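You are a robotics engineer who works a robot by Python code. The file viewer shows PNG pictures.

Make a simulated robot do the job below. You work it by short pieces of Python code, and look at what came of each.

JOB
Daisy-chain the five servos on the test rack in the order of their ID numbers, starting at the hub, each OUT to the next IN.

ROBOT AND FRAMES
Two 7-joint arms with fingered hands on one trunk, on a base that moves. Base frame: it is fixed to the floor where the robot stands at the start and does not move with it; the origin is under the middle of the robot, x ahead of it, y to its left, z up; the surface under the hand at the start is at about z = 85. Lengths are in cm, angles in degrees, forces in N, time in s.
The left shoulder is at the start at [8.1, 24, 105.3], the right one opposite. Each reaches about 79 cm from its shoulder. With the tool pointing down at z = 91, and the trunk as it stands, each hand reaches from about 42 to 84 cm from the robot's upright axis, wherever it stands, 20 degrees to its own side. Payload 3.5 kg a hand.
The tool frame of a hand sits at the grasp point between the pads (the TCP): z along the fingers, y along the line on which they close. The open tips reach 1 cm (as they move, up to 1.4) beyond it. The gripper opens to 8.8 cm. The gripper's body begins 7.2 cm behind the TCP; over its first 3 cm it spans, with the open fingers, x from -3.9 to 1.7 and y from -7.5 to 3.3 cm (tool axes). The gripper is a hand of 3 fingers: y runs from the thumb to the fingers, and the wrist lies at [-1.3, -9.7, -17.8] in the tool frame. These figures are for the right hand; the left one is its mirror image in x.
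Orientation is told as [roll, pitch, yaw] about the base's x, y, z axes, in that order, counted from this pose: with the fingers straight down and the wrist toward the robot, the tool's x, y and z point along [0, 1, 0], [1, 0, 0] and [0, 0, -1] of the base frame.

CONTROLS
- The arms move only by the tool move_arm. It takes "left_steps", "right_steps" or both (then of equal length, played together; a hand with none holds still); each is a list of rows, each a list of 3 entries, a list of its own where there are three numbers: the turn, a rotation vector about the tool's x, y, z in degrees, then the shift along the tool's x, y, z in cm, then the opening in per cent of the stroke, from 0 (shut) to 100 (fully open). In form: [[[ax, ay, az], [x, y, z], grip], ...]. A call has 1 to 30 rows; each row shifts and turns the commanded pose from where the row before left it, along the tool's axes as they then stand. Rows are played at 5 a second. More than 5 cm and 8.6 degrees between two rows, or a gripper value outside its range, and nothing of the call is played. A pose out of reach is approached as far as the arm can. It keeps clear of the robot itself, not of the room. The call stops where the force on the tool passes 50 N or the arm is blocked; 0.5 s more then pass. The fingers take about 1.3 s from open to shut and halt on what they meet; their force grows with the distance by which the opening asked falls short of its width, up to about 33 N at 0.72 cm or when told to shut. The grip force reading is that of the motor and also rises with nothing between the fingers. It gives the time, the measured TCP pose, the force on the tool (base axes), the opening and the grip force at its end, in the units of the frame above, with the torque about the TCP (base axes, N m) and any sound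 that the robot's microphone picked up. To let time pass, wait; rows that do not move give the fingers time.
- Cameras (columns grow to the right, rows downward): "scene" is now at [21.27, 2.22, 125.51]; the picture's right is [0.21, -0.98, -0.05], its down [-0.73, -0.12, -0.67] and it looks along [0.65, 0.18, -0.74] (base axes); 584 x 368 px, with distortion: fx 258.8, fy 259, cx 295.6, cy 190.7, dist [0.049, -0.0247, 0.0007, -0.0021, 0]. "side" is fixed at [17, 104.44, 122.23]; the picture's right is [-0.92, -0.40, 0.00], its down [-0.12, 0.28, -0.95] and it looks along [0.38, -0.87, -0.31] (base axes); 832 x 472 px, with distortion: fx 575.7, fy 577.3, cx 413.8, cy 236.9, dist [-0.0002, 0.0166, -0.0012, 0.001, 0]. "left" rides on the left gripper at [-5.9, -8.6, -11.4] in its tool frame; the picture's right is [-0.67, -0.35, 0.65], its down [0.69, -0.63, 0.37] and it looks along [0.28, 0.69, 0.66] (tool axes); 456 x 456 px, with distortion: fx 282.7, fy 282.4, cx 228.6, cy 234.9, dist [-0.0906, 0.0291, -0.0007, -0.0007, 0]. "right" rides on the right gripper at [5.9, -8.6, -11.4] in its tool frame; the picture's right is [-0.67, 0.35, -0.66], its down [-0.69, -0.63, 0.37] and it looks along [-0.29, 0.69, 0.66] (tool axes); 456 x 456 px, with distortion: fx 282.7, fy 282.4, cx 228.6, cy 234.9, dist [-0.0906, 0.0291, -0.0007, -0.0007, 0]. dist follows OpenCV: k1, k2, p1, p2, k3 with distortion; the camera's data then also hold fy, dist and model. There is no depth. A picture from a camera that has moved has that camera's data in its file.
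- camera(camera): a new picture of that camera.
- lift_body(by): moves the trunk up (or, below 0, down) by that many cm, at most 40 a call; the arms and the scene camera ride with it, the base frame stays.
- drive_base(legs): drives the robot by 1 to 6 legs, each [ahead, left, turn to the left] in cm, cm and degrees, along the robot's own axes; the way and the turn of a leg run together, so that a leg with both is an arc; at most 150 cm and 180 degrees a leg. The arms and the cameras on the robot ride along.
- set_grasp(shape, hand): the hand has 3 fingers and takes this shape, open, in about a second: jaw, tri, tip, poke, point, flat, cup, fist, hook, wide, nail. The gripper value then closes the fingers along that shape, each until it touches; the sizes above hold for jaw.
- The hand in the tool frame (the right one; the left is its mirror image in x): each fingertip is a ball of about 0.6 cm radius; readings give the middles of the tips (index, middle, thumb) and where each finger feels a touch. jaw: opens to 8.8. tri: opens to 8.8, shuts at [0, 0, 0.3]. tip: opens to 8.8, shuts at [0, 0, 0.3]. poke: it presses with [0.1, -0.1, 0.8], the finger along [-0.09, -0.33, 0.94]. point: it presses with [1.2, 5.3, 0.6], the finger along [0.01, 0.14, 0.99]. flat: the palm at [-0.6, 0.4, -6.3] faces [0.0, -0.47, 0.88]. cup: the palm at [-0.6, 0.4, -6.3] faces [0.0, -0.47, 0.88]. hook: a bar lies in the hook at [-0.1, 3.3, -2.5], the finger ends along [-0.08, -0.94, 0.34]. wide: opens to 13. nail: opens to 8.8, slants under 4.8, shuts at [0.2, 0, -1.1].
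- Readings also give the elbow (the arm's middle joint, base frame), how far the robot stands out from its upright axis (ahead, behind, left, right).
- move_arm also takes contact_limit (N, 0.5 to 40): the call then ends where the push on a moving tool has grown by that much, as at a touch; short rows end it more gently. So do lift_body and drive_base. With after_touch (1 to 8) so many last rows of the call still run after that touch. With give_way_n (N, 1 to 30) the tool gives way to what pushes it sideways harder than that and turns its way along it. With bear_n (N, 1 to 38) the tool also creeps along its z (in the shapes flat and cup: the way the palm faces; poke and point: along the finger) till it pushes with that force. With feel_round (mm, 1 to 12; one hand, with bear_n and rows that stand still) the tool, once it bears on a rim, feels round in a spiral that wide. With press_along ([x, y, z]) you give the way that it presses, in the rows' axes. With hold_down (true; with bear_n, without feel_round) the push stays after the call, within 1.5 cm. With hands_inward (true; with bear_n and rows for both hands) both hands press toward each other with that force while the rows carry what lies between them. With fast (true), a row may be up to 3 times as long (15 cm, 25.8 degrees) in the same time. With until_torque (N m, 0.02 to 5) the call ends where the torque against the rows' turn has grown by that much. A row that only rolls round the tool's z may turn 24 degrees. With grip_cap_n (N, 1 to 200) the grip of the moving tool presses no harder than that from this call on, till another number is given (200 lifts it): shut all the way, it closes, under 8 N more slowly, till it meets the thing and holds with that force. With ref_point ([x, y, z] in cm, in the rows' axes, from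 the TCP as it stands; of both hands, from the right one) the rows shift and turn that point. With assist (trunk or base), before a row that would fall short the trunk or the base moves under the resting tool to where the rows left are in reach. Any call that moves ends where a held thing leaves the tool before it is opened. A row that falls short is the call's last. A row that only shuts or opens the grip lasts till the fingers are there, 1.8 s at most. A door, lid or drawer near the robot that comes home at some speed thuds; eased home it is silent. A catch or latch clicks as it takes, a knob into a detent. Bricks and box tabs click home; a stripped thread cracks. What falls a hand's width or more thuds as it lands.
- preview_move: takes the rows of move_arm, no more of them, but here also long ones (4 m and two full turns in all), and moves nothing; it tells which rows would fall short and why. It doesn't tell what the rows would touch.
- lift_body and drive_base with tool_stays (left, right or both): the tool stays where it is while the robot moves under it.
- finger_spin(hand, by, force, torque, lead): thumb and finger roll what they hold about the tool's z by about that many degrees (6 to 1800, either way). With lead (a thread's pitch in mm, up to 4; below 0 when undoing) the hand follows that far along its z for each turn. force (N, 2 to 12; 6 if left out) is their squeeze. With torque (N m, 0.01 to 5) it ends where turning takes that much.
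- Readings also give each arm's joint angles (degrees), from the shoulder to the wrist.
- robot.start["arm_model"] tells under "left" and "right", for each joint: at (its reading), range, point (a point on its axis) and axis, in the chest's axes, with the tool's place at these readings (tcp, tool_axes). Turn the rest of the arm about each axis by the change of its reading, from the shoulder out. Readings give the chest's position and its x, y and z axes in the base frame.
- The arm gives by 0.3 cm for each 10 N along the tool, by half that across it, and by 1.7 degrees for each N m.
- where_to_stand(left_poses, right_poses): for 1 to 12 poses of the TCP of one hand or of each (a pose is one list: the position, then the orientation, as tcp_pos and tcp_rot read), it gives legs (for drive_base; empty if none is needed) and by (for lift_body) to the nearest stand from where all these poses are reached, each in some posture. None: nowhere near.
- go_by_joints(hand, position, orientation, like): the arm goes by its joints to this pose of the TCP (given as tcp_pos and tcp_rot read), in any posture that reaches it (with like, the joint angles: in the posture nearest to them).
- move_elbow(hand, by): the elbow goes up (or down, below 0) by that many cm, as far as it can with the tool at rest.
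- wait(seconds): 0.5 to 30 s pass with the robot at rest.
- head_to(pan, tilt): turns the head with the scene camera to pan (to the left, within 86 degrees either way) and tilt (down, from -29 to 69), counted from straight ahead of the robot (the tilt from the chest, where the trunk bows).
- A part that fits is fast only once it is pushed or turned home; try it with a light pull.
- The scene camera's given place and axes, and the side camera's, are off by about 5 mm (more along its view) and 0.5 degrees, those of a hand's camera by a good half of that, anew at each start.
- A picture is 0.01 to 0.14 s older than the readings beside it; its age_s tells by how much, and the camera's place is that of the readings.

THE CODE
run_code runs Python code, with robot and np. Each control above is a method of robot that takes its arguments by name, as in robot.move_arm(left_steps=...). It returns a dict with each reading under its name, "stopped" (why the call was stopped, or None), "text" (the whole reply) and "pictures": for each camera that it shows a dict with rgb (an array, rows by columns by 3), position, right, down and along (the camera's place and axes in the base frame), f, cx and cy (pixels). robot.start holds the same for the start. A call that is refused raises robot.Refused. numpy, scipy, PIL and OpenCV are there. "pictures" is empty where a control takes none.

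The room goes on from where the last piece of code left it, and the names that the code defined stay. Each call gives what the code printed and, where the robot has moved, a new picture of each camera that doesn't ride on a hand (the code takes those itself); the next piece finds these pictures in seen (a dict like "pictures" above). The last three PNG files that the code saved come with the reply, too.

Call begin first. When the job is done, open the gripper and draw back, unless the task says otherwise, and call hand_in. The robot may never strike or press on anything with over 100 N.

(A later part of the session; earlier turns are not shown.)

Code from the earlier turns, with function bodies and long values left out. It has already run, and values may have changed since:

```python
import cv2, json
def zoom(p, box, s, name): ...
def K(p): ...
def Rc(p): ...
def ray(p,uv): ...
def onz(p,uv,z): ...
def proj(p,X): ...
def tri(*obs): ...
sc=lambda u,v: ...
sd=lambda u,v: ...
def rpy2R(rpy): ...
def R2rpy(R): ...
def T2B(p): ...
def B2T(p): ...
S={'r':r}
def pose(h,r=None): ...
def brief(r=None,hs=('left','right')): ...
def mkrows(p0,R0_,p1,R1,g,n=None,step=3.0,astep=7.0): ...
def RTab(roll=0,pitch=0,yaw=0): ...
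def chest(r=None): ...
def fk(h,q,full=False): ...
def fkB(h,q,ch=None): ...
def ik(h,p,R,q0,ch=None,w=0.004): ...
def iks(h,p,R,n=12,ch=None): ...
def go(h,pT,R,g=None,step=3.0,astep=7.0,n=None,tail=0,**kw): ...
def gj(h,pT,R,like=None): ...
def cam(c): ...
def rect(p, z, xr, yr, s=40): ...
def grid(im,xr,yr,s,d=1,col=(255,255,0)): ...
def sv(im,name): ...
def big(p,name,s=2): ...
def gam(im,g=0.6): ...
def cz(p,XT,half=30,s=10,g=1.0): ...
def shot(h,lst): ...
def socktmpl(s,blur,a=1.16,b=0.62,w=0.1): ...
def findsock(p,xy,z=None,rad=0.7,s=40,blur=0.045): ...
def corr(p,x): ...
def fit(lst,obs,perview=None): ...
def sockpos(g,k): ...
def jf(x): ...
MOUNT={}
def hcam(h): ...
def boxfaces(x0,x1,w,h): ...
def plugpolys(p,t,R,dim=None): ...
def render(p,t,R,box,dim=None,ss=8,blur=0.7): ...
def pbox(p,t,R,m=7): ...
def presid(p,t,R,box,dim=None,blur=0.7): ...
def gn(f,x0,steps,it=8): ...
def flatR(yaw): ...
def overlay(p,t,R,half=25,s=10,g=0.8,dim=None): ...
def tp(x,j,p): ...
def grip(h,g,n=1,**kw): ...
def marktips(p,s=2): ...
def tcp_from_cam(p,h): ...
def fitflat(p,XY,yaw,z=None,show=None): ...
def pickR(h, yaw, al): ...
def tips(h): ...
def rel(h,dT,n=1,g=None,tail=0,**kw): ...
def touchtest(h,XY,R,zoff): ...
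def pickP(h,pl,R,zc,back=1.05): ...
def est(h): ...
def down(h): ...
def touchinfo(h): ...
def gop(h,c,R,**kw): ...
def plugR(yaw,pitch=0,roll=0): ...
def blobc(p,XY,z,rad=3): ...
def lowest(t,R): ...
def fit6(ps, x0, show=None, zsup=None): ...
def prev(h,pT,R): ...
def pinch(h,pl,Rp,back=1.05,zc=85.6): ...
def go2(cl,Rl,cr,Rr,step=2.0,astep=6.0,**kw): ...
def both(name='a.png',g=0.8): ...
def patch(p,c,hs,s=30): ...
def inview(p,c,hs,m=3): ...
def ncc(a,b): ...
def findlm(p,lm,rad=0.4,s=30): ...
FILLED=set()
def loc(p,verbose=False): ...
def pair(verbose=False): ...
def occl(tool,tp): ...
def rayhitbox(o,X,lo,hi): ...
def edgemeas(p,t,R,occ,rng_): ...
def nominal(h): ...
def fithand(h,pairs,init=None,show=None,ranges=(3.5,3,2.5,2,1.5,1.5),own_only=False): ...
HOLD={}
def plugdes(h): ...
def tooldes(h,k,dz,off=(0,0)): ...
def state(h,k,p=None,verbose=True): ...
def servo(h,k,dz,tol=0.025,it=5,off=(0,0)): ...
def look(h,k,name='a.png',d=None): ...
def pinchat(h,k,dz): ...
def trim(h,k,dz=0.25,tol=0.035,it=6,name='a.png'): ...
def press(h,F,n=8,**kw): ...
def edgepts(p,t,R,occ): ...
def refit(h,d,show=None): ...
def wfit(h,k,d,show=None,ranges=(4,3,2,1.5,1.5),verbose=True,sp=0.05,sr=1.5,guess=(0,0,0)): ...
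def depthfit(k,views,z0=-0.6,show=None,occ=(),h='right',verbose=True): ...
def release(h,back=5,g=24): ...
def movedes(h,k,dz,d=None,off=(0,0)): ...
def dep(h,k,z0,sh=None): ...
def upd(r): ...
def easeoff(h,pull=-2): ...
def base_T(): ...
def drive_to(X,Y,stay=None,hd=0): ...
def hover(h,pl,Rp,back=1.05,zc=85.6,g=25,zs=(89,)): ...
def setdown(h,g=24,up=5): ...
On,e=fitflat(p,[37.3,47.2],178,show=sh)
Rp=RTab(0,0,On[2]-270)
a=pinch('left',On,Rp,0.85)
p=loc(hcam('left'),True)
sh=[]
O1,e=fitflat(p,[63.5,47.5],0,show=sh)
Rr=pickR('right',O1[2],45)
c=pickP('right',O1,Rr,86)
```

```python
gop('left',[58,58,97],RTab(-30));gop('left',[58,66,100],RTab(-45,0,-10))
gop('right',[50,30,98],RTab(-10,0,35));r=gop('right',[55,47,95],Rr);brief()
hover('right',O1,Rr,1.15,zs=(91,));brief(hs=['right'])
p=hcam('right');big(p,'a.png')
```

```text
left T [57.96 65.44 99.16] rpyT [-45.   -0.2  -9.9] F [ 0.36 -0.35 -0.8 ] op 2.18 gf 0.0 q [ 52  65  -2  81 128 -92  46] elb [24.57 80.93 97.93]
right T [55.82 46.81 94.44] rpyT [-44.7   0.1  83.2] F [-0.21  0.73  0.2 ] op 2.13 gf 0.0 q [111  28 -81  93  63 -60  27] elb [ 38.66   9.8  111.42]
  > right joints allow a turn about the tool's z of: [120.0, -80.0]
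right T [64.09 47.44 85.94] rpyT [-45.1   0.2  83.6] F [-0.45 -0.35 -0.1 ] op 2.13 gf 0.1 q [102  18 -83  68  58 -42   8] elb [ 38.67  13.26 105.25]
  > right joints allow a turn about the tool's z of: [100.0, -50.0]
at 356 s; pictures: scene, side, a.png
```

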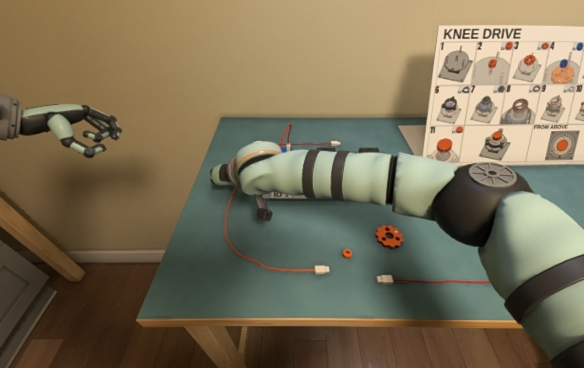

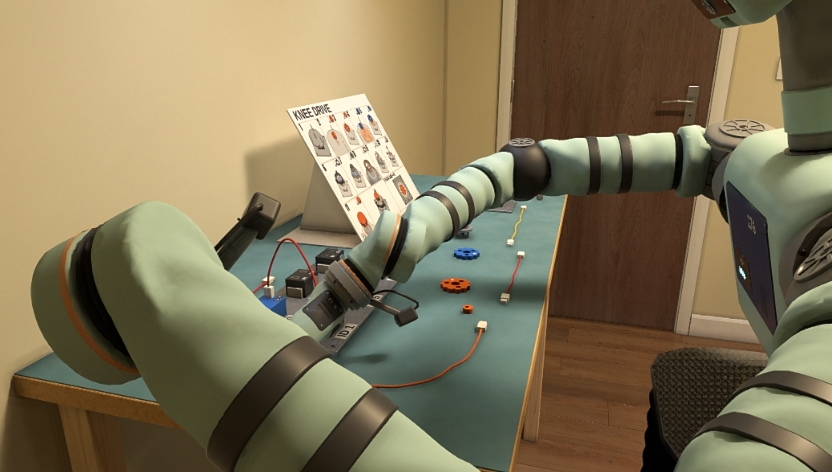

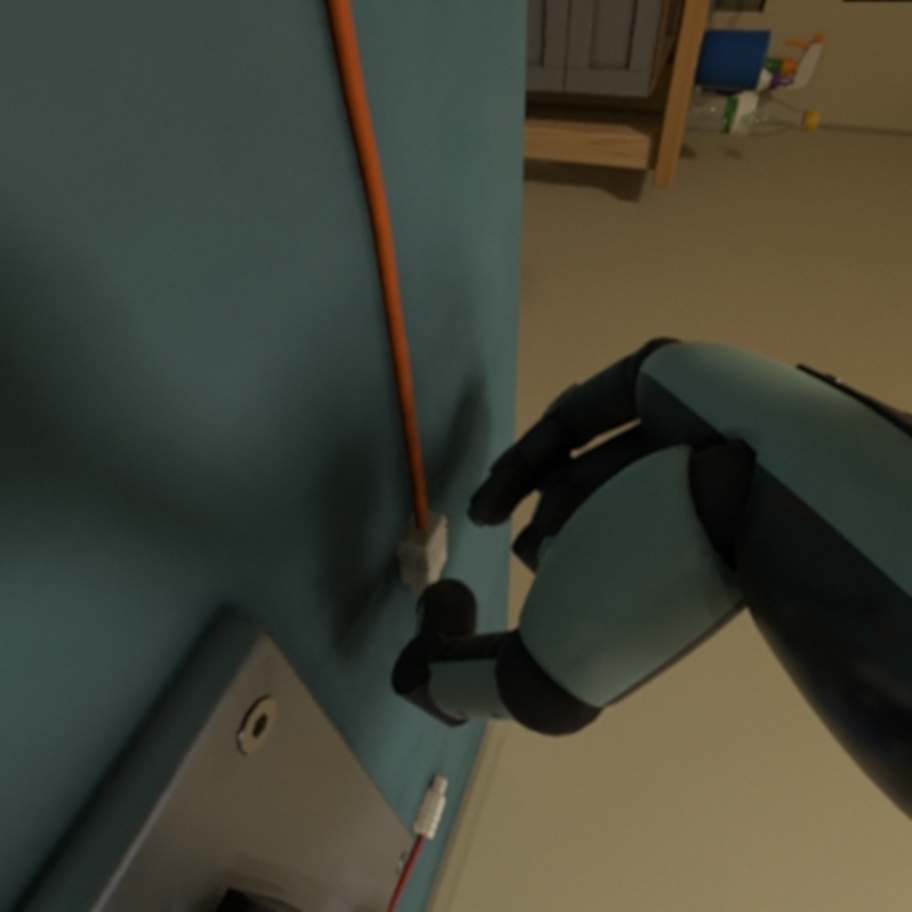

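```python
a=pinch('right',O1,Rr,1.15);sv(a,'a.png')
for c,o in (([61,47,89.5],(-45,0,83)),([57,42,91],(-35,0,50)),([55,37,92],(-10,0,20)),([55,33,93],(45,0,0))):
    r=gop('right',c,RTab(*o),step=1.5,astep=5)
    if r['stopped']: print(r['stopped']);break
touchinfo('right');brief()
```

```text
corr [ 0.   -0.21  0.12]
touched True off [-0.07 -0.01  0.07] [85.66 85.72]
[] [[0.23, 1.65, -1.1], [-0.76, -0.33, -3.99], [0.16, -1.72, -1.1]] 2.17 0.0 [ 0.27 -0.24  0.3 ]
['right_touch: [[0.37, 0.51, -0.84], -, [0.23, -0.69, -1.16]]'] [[0.21, 0.97, -1.13], [-0.79, -0.33, -4.24], [0.25, -1.13, -1.11]] 0.97 6.5 [0.22 0.17 2.5 ]
['right_touch: [[0.27, 0.44, -1.0], -, [0.2, -0.71, -1.19]]'] [[0.35, 0.99, -0.98], [-0.76, -0.24, -4.65], [0.25, -1.13, -1.11]] 0.79 2.9 [0.73 0.21 0.7 ]
['right_touch: [[0.15, 0.49, -0.85], -, [0.07, -0.66, -0.92]]'] [[0.35, 0.99, -0.98], [-0.77, -0.24, -4.94], [0.25, -1.13, -1.11]] 0.77 9.0 [-0.48  0.16 -0.8 ]
['right_touch: [[0.23, 0.48, -0.97], -, [0.09, -0.8, -1.1]]'] [[0.29, 0.8, -1.02], [-0.77, -0.24, -4.94], [0.03, -1.19, -1.2]] 0.76 8.9 [-0.58  0.18 -1.2 ]
left T [57.91 65.41 99.09] rpyT [-45.   -0.2  -9.9] F [0.07 1.3  1.4 ] op 2.18 gf 0.0 q [ 52  65  -2  81 128 -92  46] elb [24.59 81.14 98.12]
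right T [54.9  33.5  92.23] rpyT [45.4  0.2  0.2] F [-0.58  0.18 -1.2 ] op 0.76 gf 8.9 q [ 76  51 -53 112  65 -61 113] elb [33.48 -6.49 99.37]
  > right_touch: [[0.23, 0.48, -0.97], -, [0.09, -0.8, -1.1]]
  > right joints allow a turn about the tool's z of: [100.0, -40.0]
at 372 s; pictures: scene, side, a.png
```

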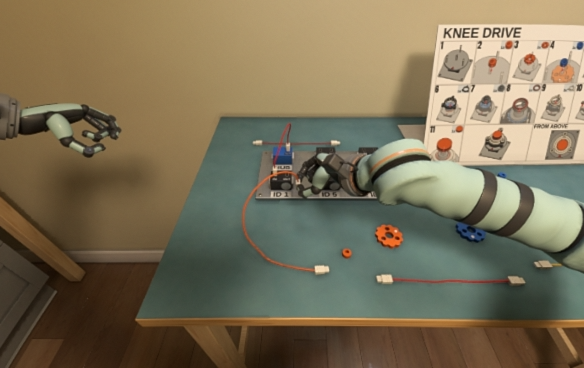

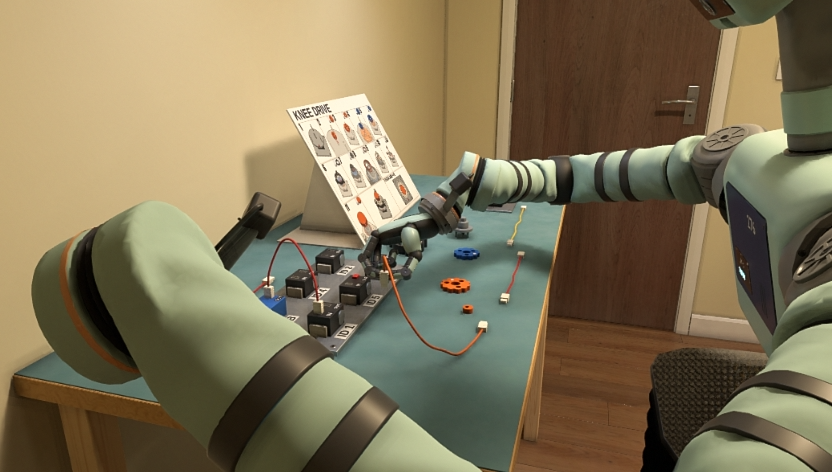

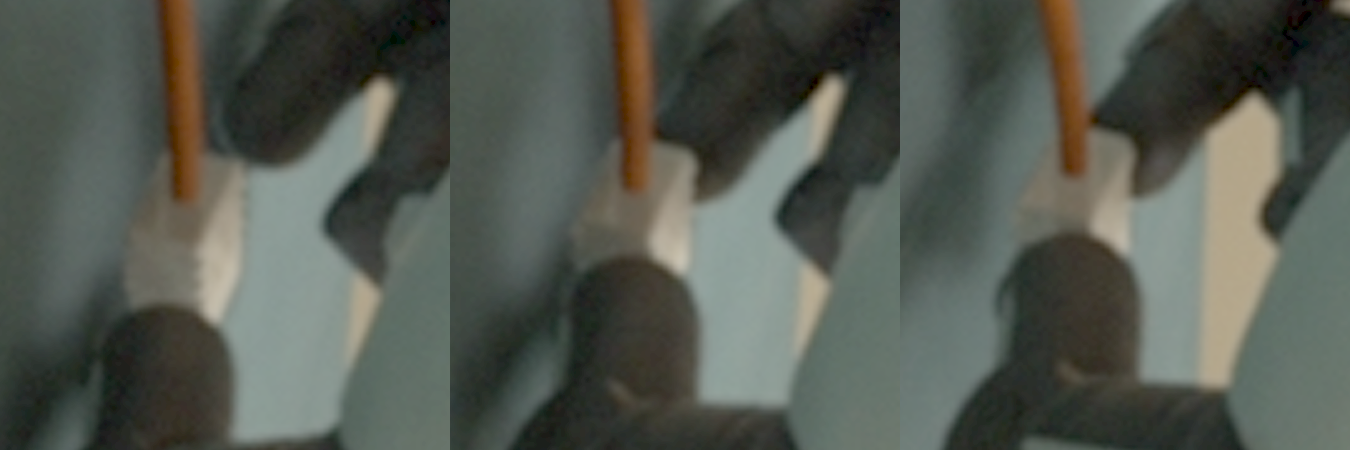

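```python
def elb(h,z):
    dz=z-S['r'][h+'_elbow'][2]
    if dz>1: r=upd(robot.move_elbow(hand=h,by=float(dz)));print(h,'elbow',B2T(r[h+'_elbow']),np.round(r[h+'_joint angles']),r['stopped'])
gop('left',[60,54,99],RTab(-45))
drive_to(2,29,'both');elb('right',107);elb('left',105)
go2([63,44,96],RTab(-45),[61,33,93.5],RTab(45));d1=pair(True)
go2([63.5,43.5,95.5],RTab(-45),[62.6,35,92.5],RTab(45));d2=pair(True)
sh=[];HOLD['right']=fithand('right',[d1,d2],show=sh);sv(np.hstack(sh),'b.png')
def show2(d,name='a.png'): sv(cv2.resize(gam(np.hstack([d['left']['rgb'],d['right']['rgb']]),.8),None,fx=2,fy=2,interpolation=cv2.INTER_CUBIC),name)
show2(d2)
```

```text
base (array([ 2.19, 28.7 ]), np.float64(0.0020960592015448754)) None
right elbow [ 40.02  -8.37 107.45] [ 95.  53. -77. 118.  54. -56. 139.] None
left elbow [ 25.08  80.34 104.14] [ 52.  82. -24. 106. 114. -55.  62.] None
loc 10 [-0.    0.07 -0.05 -0.06  0.02  0.07] rms px 0.06
loc 9 [-0.02  0.03  0.09 -0.05 -0.06 -0.11] rms px 0.08
loc 6 [-0.05  0.04 -0.03 -0.03 -0.1  -0.02] rms px 0.05
loc 5 [ 0.03  0.07  0.01 -0.03 -0.01 -0.  ] rms px 0.03
right in hand: tip [-1.02  0.07  0.35] rot vs nominal (about n,w,u) [-11.05  -5.99   1.02] pinch in plug [-1.17 -0.27  0.2 ] res 0.32 shifts [-0.03  0.01 -0.   -0.04  0.01 -0.04]
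at 382 s; pictures: scene, side, b.png, a.png
```

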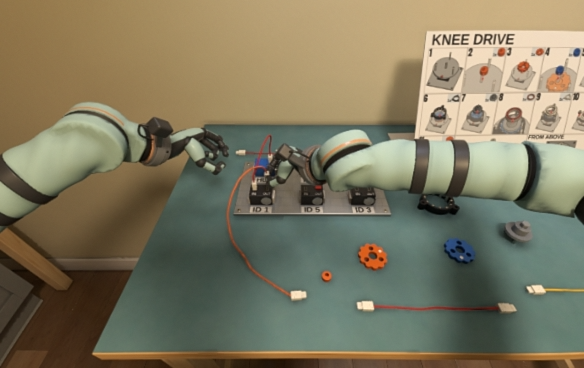

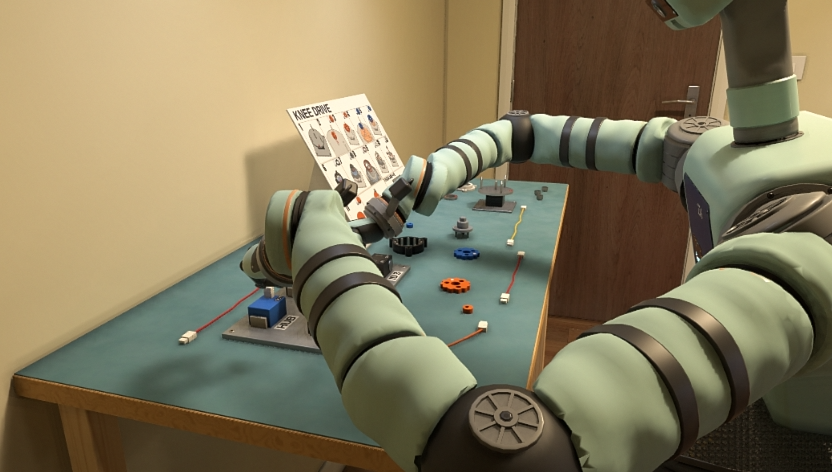

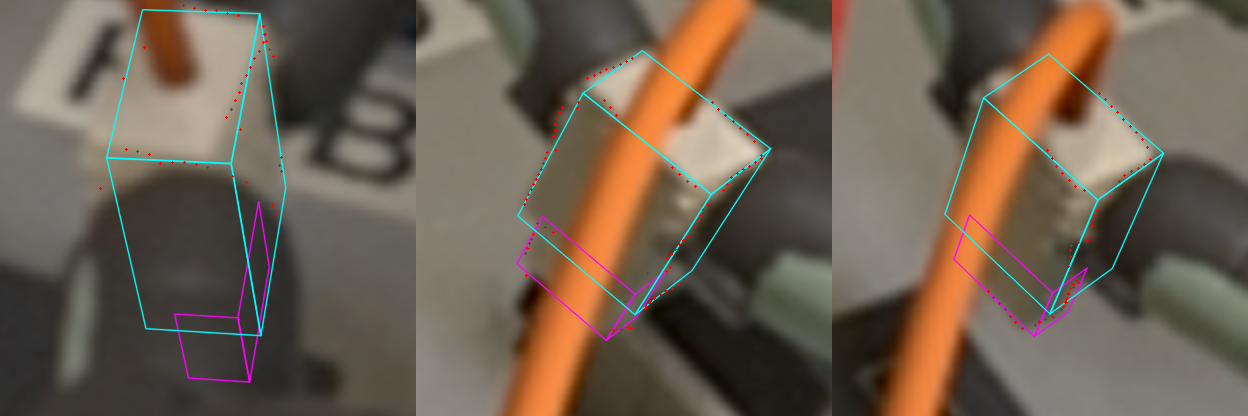

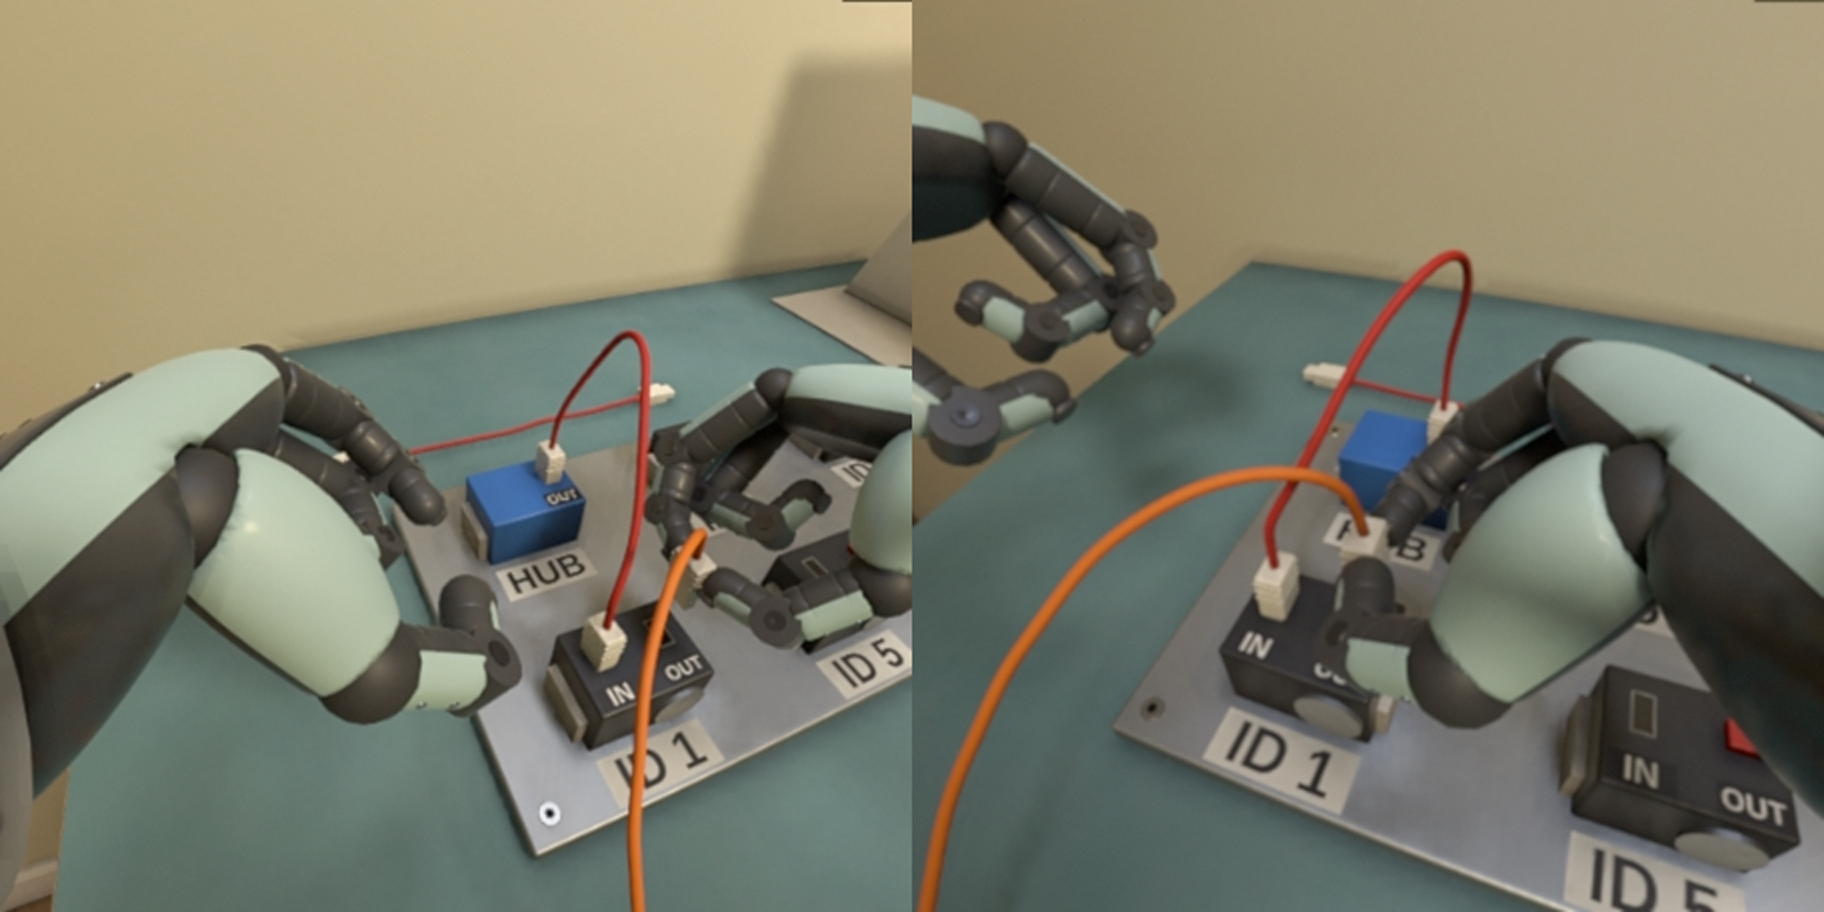

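```python
gop('left',[61,43,98],RTab(-45));
go2([57,39.5,97],RTab(-45,0,10),[62.6,35.3,91.7],RTab(45));d1=pair(True)
go2([66,43.5,94.5],RTab(-45,0,-30),[62.6,34,92.5],RTab(45));d2=pair(True)
gop('right',[62.6,35.2,91.3],RTab(45));d3=pair(True)
sh=[];HOLD['right']=fithand('right',[d1,d2,d3],show=sh);sv(np.hstack(sh),'b.png');sv(cv2.resize(np.hstack([d1['left']['rgb'],d3['left']['rgb']]),None,fx=2,fy=2,interpolation=cv2.INTER_CUBIC),'a.png')
```

```text
loc 5 [-0.09  0.01 -0.02 -0.01 -0.06 -0.02] rms px 0.07
loc 4 [-0.06  0.04 -0.01 -0.03 -0.02  0.03] rms px 0.05
loc 6 [-0.    0.01 -0.03 -0.03  0.04  0.04] rms px 0.04
loc 5 [-0.01 -0.07  0.12 -0.02 -0.05 -0.02] rms px 0.07
loc 4 [ 0.    0.02 -0.03 -0.02  0.03  0.03] rms px 0.05
loc 4 [ 0.02 -0.03  0.04 -0.01  0.    0.  ] rms px 0.06
right in hand: tip [-1.01  0.06  0.38] rot vs nominal (about n,w,u) [-0.93 -5.34  2.56] pinch in plug [-1.19 -0.2   0.27] res 0.21 shifts [ 0.    0.01  0.    0.   -0.    0.    0.01 -0.01  0.  ]
at 388 s; pictures: scene, side, b.png, a.png
```

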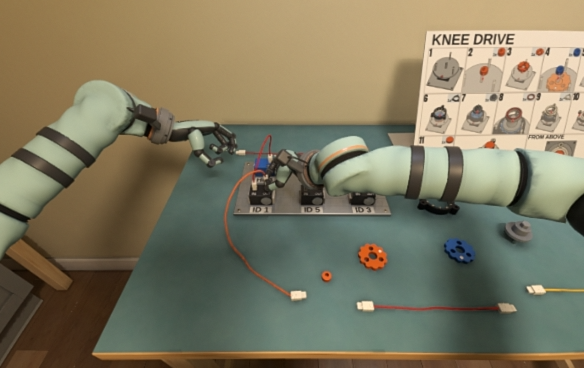

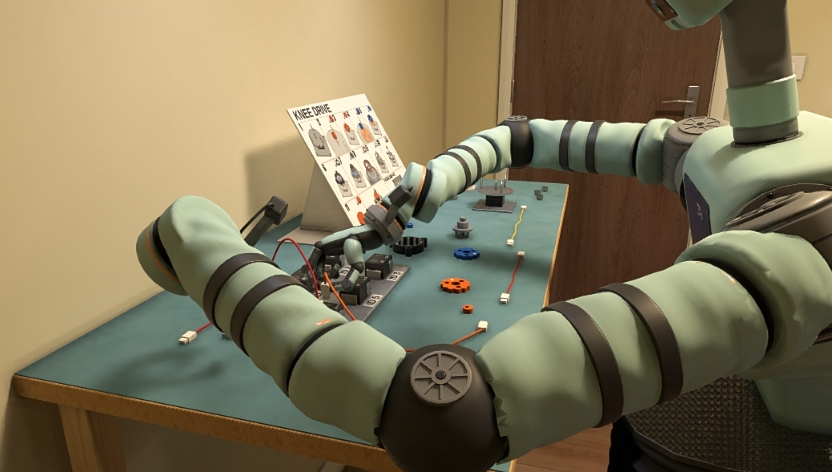

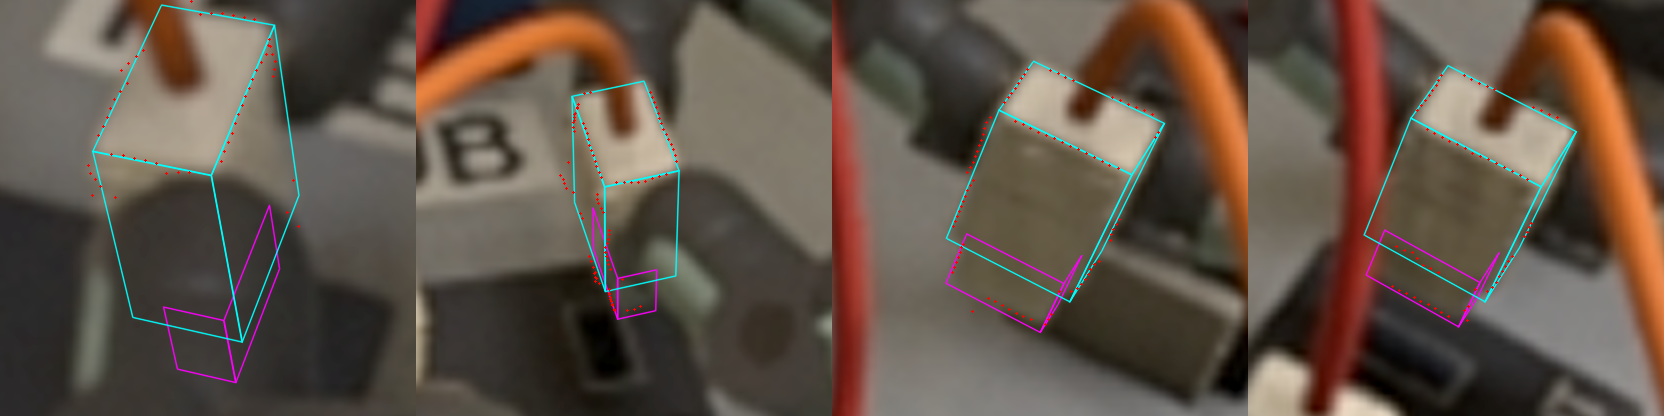

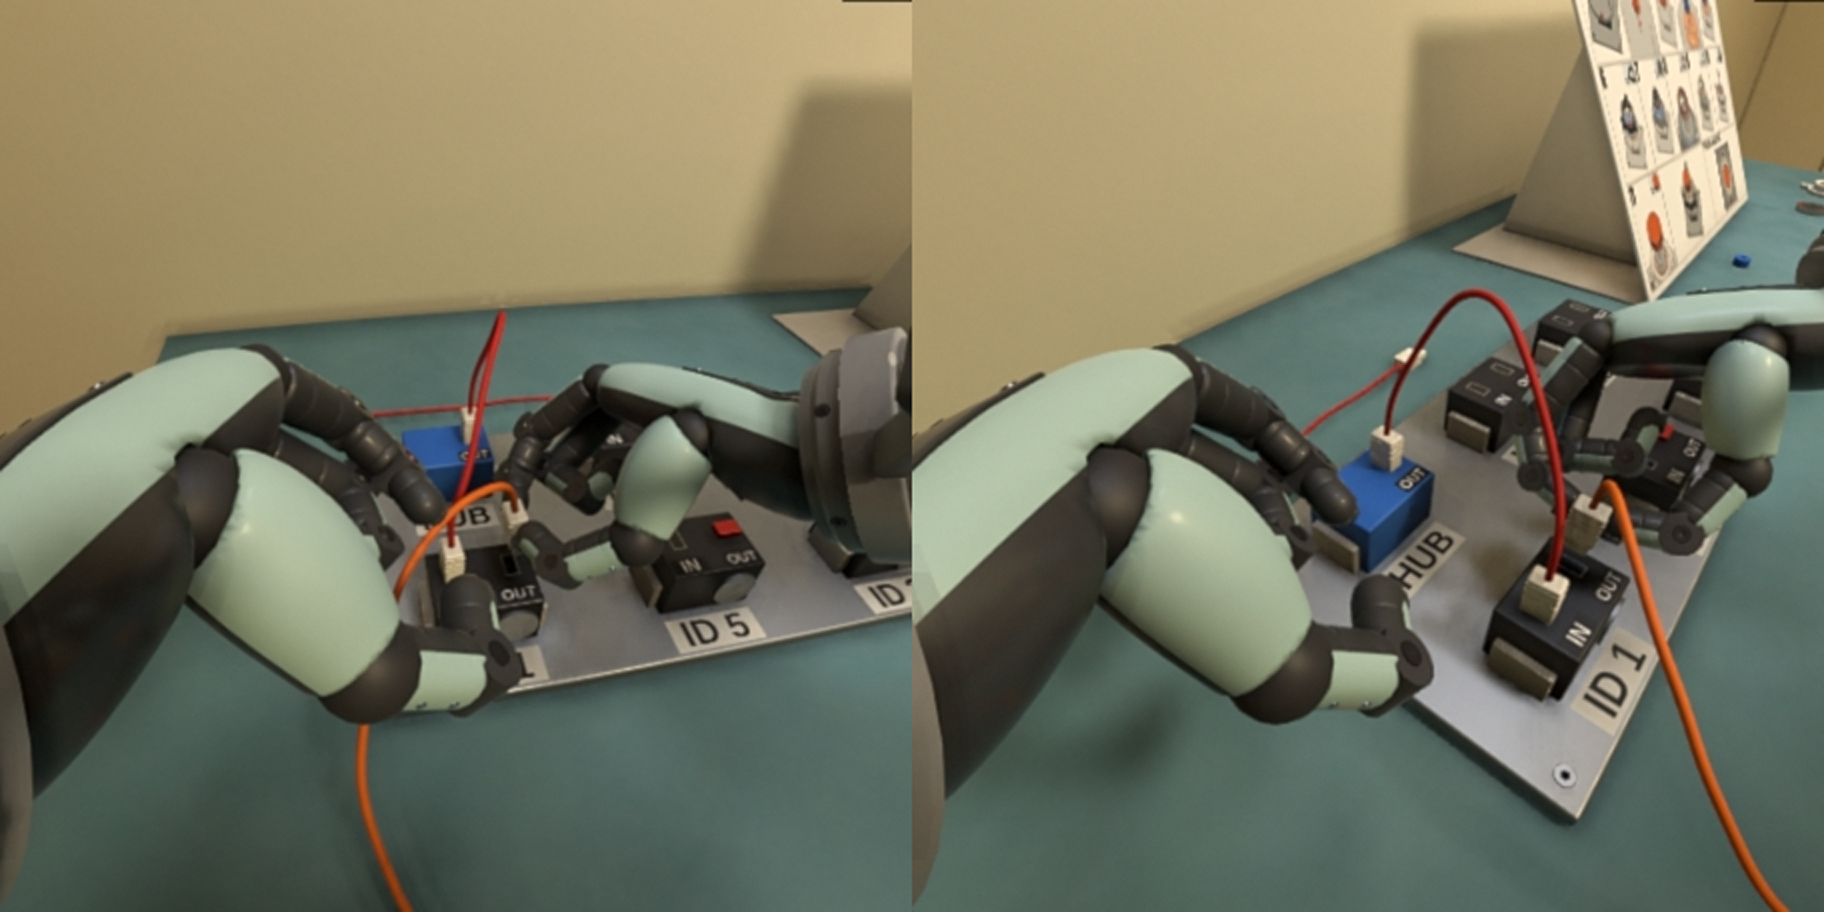

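```python
gop('left',[65,43.3,94.8],RTab(-45,0,-27))
movedes('right','1_o',0.35,d3)
tip,rot,d=trim('right','1_o',tol=0.045,it=5,name='b.png')
def enter(h,k,tip):
    r=rel(h,[-tip[0]*.5,-tip[1]*.5,-tip[2]-0.5],n=10,contact_limit=3);print('touched',r['stopped'] is not None,B2T(r[h+'_force']))
    press(h,5,n=6);d=pair();sh=[];t,rot=wfit(h,k,d,sh,sp=0.1,sr=3,guess=(0,0,0.05));state(h,k,d[h]);sv(np.hstack(sh),'a.png');return t
if np.abs(tip[:2]).max()<0.08: enter('right','1_o',tip)
```

```text
wfit tip [0.099, -0.03, 0.404] rot [-0.54 -0.74  0.88] nlm 5 3 x [ 0.04 -0.01  0.   -0.86 -0.63  0.63 -0.05  0.02  0.  ] npts [56, 64]
  wfit tip [0.023, -0.082, 0.336] rot [-0.65 -0.41  1.33] nlm 5 3 x [ 0.04 -0.02 -0.   -1.3  -0.73  0.25 -0.05  0.02  0.01] npts [56, 81]
  wfit tip [-0.034, -0.026, 0.268] rot [-0.85 -0.48  1.26] nlm 5 3 x [ 0.04 -0.01 -0.   -1.2  -0.96  0.37 -0.06  0.02  0.01] npts [57, 93]
touched True [-0.25 -0.37  0.6 ]
press 5 F [-0.1   0.01  5.7 ] gf 19.9 None []
  wfit tip [-0.039, -0.0, -0.225] rot [ 0.09  2.48 -2.87] nlm 4 4 x [ 0.01 -0.03  0.09  2.9   0.07 -2.71 -0.03  0.    0.01] npts [62, 66]
  right 1_o tip off [0.037, 0.023, -0.362] rot [ 0.01 -0.23  0.02] nlm 4 F [ 1.09 -0.14  4.8 ]
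at 396 s; pictures: scene, side, b.png, a.png
```

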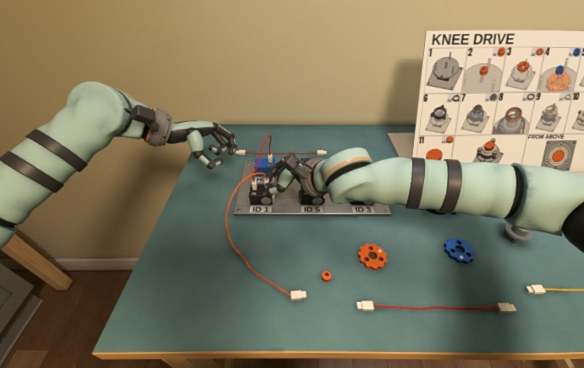

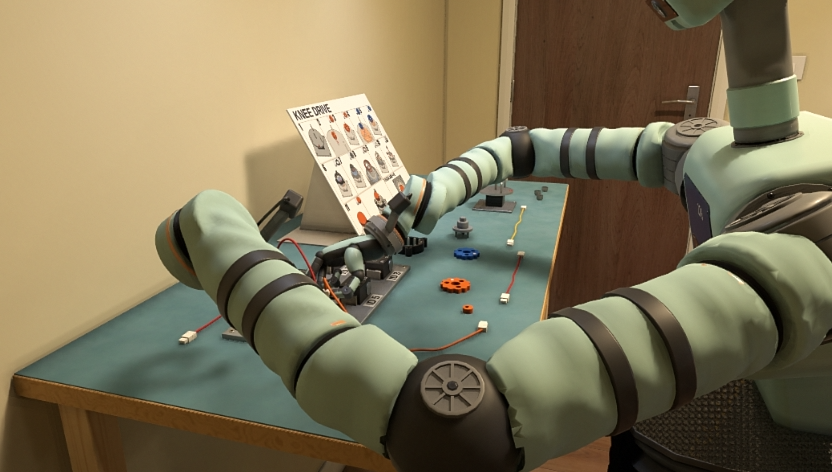

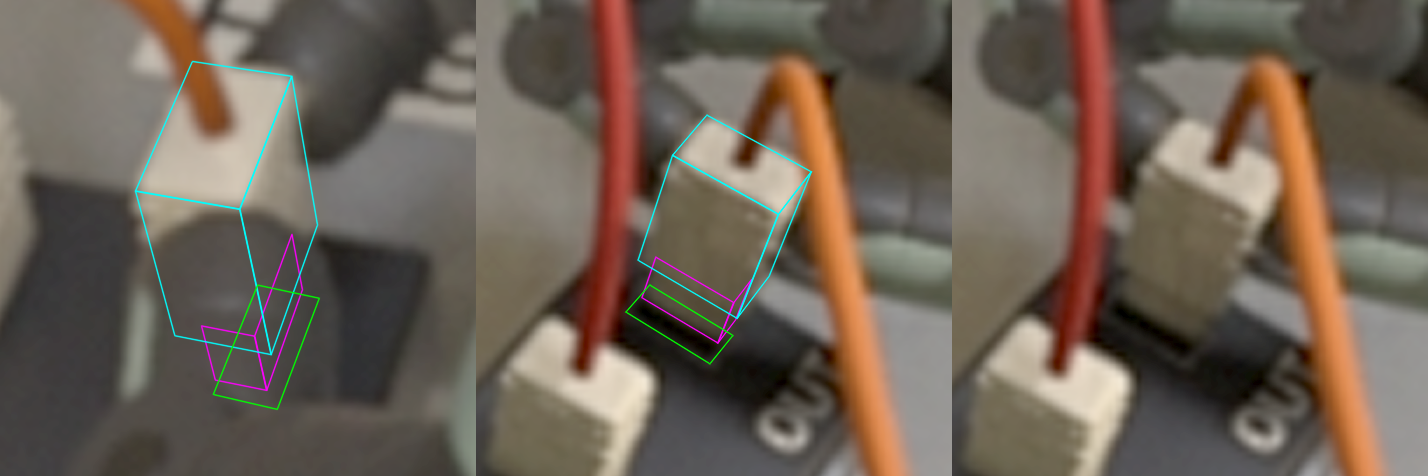

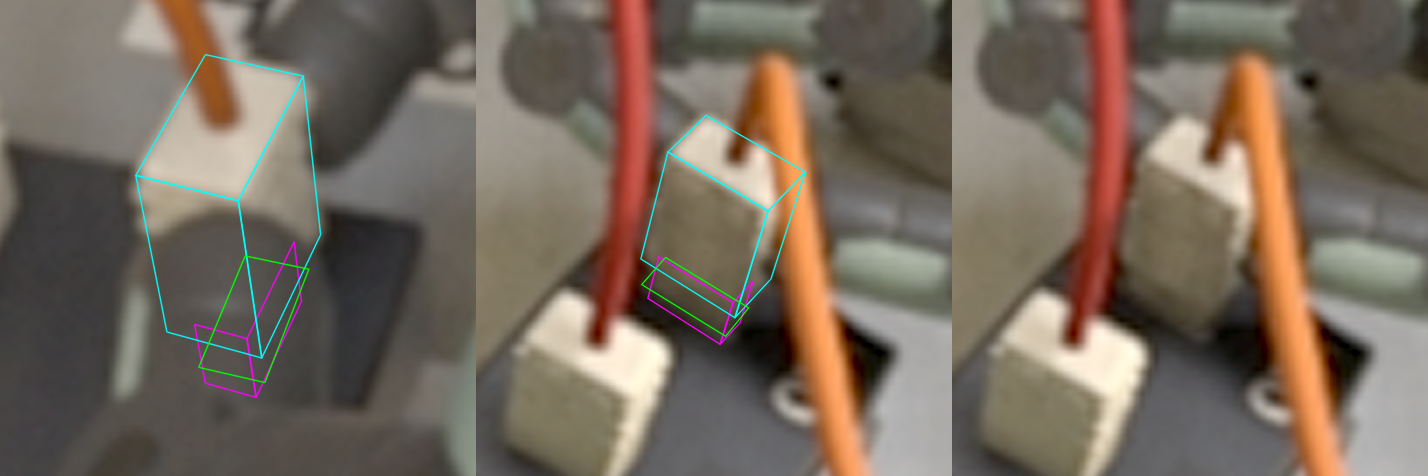

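```python
press('right',10,n=5);dep('right','1_o',-0.3)
press('right',16,n=10);dep('right','1_o',-0.7)
press('right',18,n=6);sh=[];z=dep('right','1_o',-0.75,sh);touchinfo('right');sv(np.hstack(sh),'a.png')
```

```text
press 10 F [2.31 0.71 6.3 ] gf 20.0 None []
  right 1_o tip off [0.022, -0.05, -0.584] rot [ 0.19 -0.33  0.04] nlm 5 F [ 2.67 -1.96  6.6 ]
  depth 1_o -0.306 [-0.   -0.   -0.31  0.71  2.62 -0.61] [3, 5]
   [400.4 s] heard: snap
press 16 F [ 0.24  0.27 16.1 ] gf 20.3 None ['heard: snap']
  right 1_o tip off [0.017, -0.064, -1.154] rot [ 0.17 -0.47  0.03] nlm 5 F [ 0.77  0.51 14.5 ]
  depth 1_o -0.765 [-0.01 -0.   -0.77  0.69  3.17  0.19] [4, 5]
press 18 F [ 1.82  0.07 17.  ] gf 20.2 None []
  right 1_o tip off [0.02, -0.069, -1.224] rot [ 0.17 -0.49  0.03] nlm 5 F [ 0.36  0.46 17.1 ]
  depth 1_o -0.767 [-0.01 -0.   -0.77  1.16  3.62  0.53] [3, 5]
['right_touch: [[0.1, 0.42, -0.78], -, [0.1, -0.78, -0.96]]'] [[0.3, 0.84, -1.11], [-0.66, -0.11, -5.01], [0.3, -1.23, -1.09]] 0.76 19.9 [ 0.36  0.46 17.1 ]
at 403 s; pictures: scene, side, a.png
```

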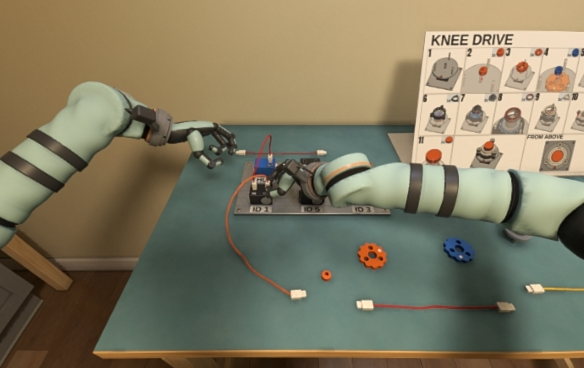

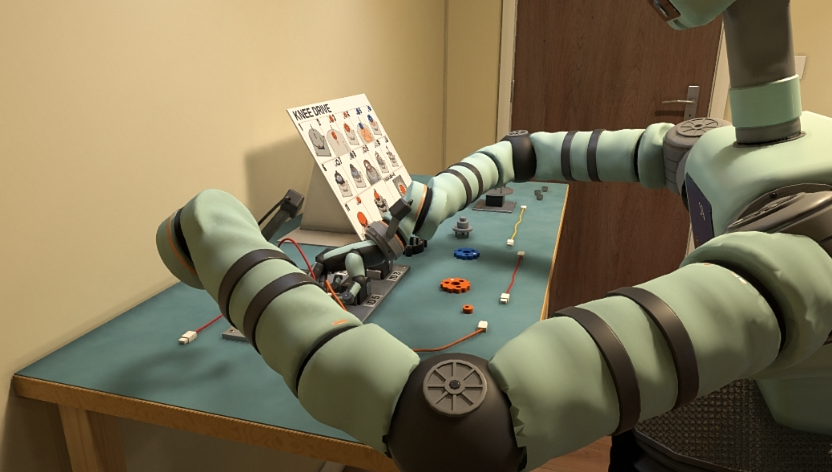

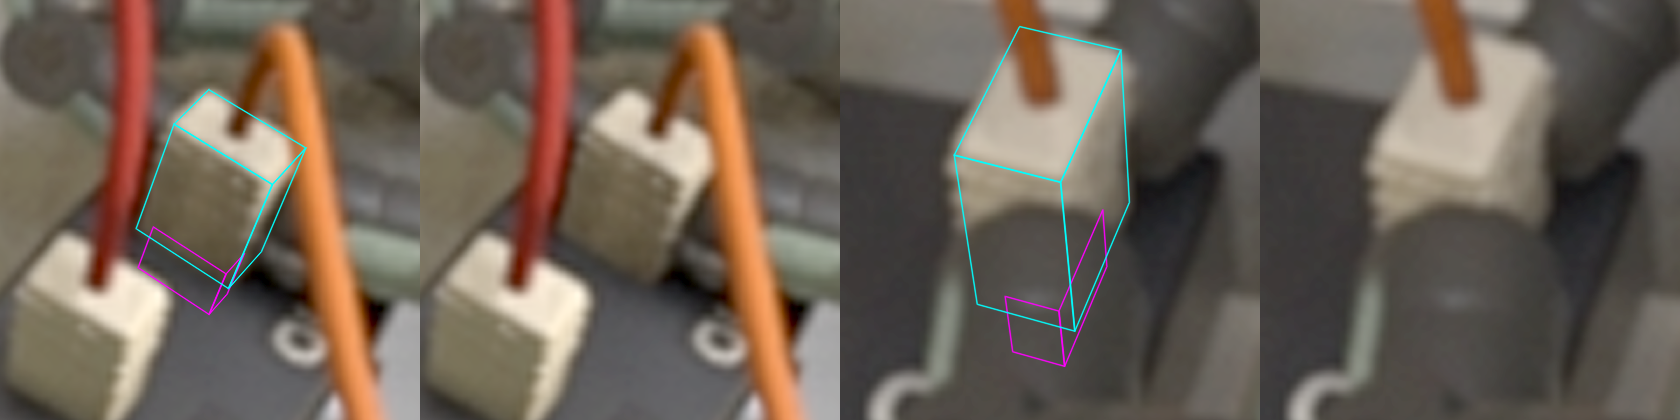

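```python
easeoff('right');release('right');FILLED.add('1_o')
d=pair();depthfit('1_o',[d['left'],d['right']],-0.75)
go2([62,54,101],RTab(-45),[56,27,98],RTab(20))
drive_to(-7,31);gop('left',[52,62,103],RTab(-45))
gop('right',[41,26,90.5],RTab(0));upd(robot.wait(seconds=0.5));p=hcam('right');big(p,'a.png');sh=[]
x,e=fit6([p],np.r_[blobc(p,[42.3,29.3],85.7)+[0,-.5],85.36,-80,0,0],sh);print(x,e)
O2,e=fitflat(p,x[:2],x[3],show=sh);print(O2,e);sv(np.hstack(sh),'b.png');brief()
```

```text
ease [-0.22 -0.03  8.6 ]
   ease [-0.7   0.18  2.82]
   ease [-0.45  1.3   1.15]
   ease [ 0.98  0.92 -0.18]
   ease [-0.43 -0.98 -2.91]
[] [[0.22, 1.77, -1.03], [-0.7, -0.29, -3.98], [0.21, -1.78, -1.23]] 2.09 0.0 [ 0.1   0.79 -0.1 ]
  depth 1_o -0.748 [ 0.   -0.   -0.75 -3.2  -2.14  0.08] [5, 10]
base (array([-7.32, 31.05]), np.float64(0.0020960592015448754)) None
[ 41.94  28.77  85.38 -84.41   1.16   1.22] 6.1
[ 41.95  28.76 -84.93] 6.1
Traceback (most recent call last):
  File "code61", line 8, in <module>
    O2,e=fitflat(p,x[:2],x[3],show=sh);print(O2,e);sv(np.hstack(sh),'b.png');brief()
                                                      ~~~~~~~~~^^^^
ValueError: all the input array dimensions except for the concatenation axis must match exactly, but along dimension 0, the array at index 0 has size 420 and the array at index 1 has size 360
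at 418 s; pictures: scene, side, a.png
```

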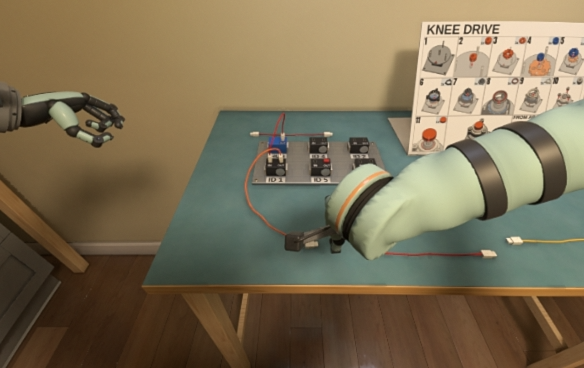

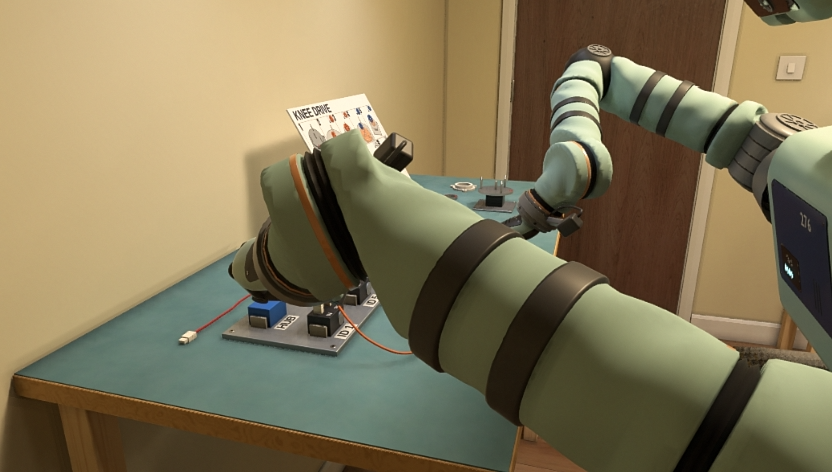

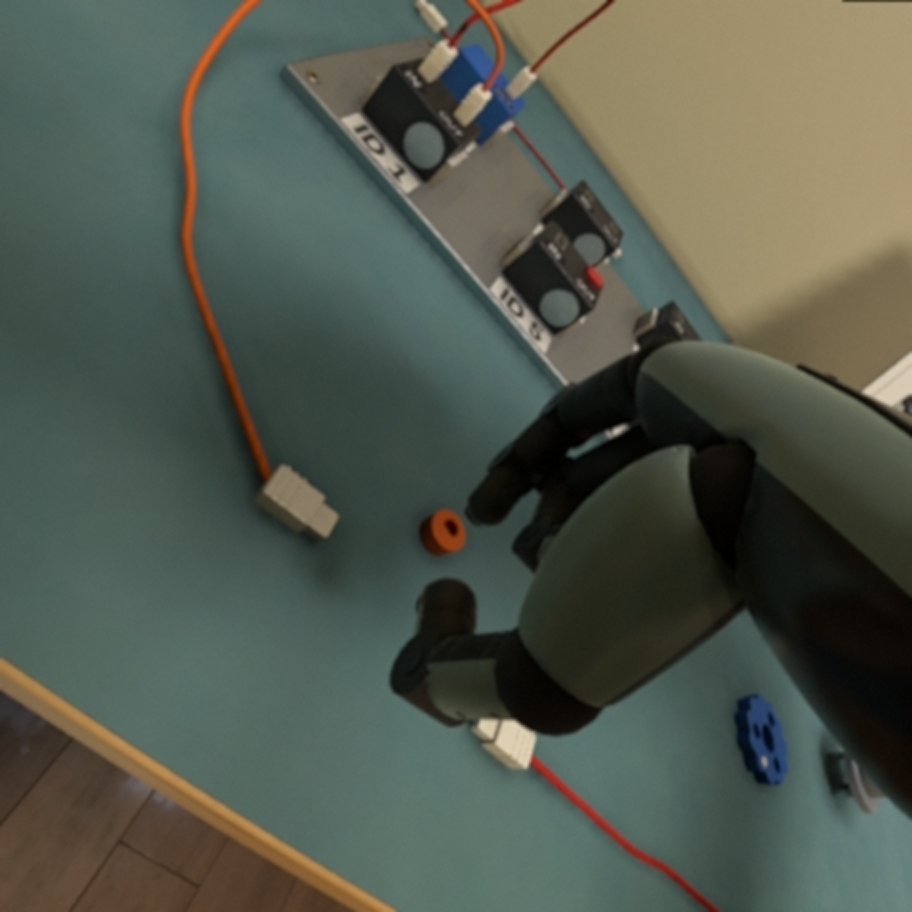

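```python
Rr=pickR('right',O2[2],45);c=pickP('right',O2,Rr,86.6,1.15)
q,e,m=ik('right',T2B(c),Rr,S['r']['right_joint angles']);print(np.round(q),e,m);prev('right',c+[0,0,3],Rr)
hover('right',O2,Rr,1.15,zs=(91,));brief(hs=['right'])
e,_,p=est('right');ok=np.abs(e-c).max()<0.6;print(ok)
if ok:
    a=pinch('right',O2,Rr,1.15);sv(a,'a.png')
```

```text
[ 127.   15. -110.   98.  113. -118.  127.] 0.0005510476393859473 36.791215411419614
every row is in reach
right fingertips at the last pose, as now bent (base frame): [[39.5, 35.3, 89.7], [37.2, 36.3, 92.4], [36.0, 34.6, 89.8]]
right T [41.94 29.11 85.83] rpyT [-44.7  -0.1   5.2] F [ 0.47 -0.26  0.6 ] op 2.09 gf 0.1 q [ 131   14 -113   99  113 -112  126] elb [ 30.41  17.67 118.27]
  > right joints allow a turn about the tool's z of: [0.0, -130.0]
True
corr [-0.02 -0.15  0.17]
touched True off [ 0.06 -0.04  0.05] [85.62 85.8 ]
['right_touch: [[0.52, 1.33, -0.42], -, -]'] [[0.24, 1.56, -1.0], [-0.7, -0.29, -3.98], [0.21, -1.78, -1.23]] 2.06 0.0 [ 0.09 -0.11  0.4 ]
['right_touch: [[0.29, 0.49, -0.97], -, [0.28, -0.85, -1.03]]'] [[0.32, 0.87, -1.11], [-0.71, -0.33, -4.11], [0.25, -1.32, -1.17]] 0.99 3.7 [ 0.48 -0.97  1.3 ]
['right_touch: [[0.2, 0.47, -0.98], -, [0.27, -0.64, -1.14]]'] [[0.22, 0.97, -1.02], [-0.67, -0.3, -4.48], [0.25, -1.32, -1.17]] 0.78 2.9 [0.03 0.2  0.3 ]
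['right_touch: [[0.11, 0.54, -0.82], -, [0.01, -0.67, -0.93]]'] [[0.2, 0.79, -1.03], [-0.71, -0.23, -4.84], [0.22, -1.21, -1.1]] 0.71 9.2 [ 0.54 -1.28  0.5 ]
at 428 s; pictures: scene, side, a.png
```

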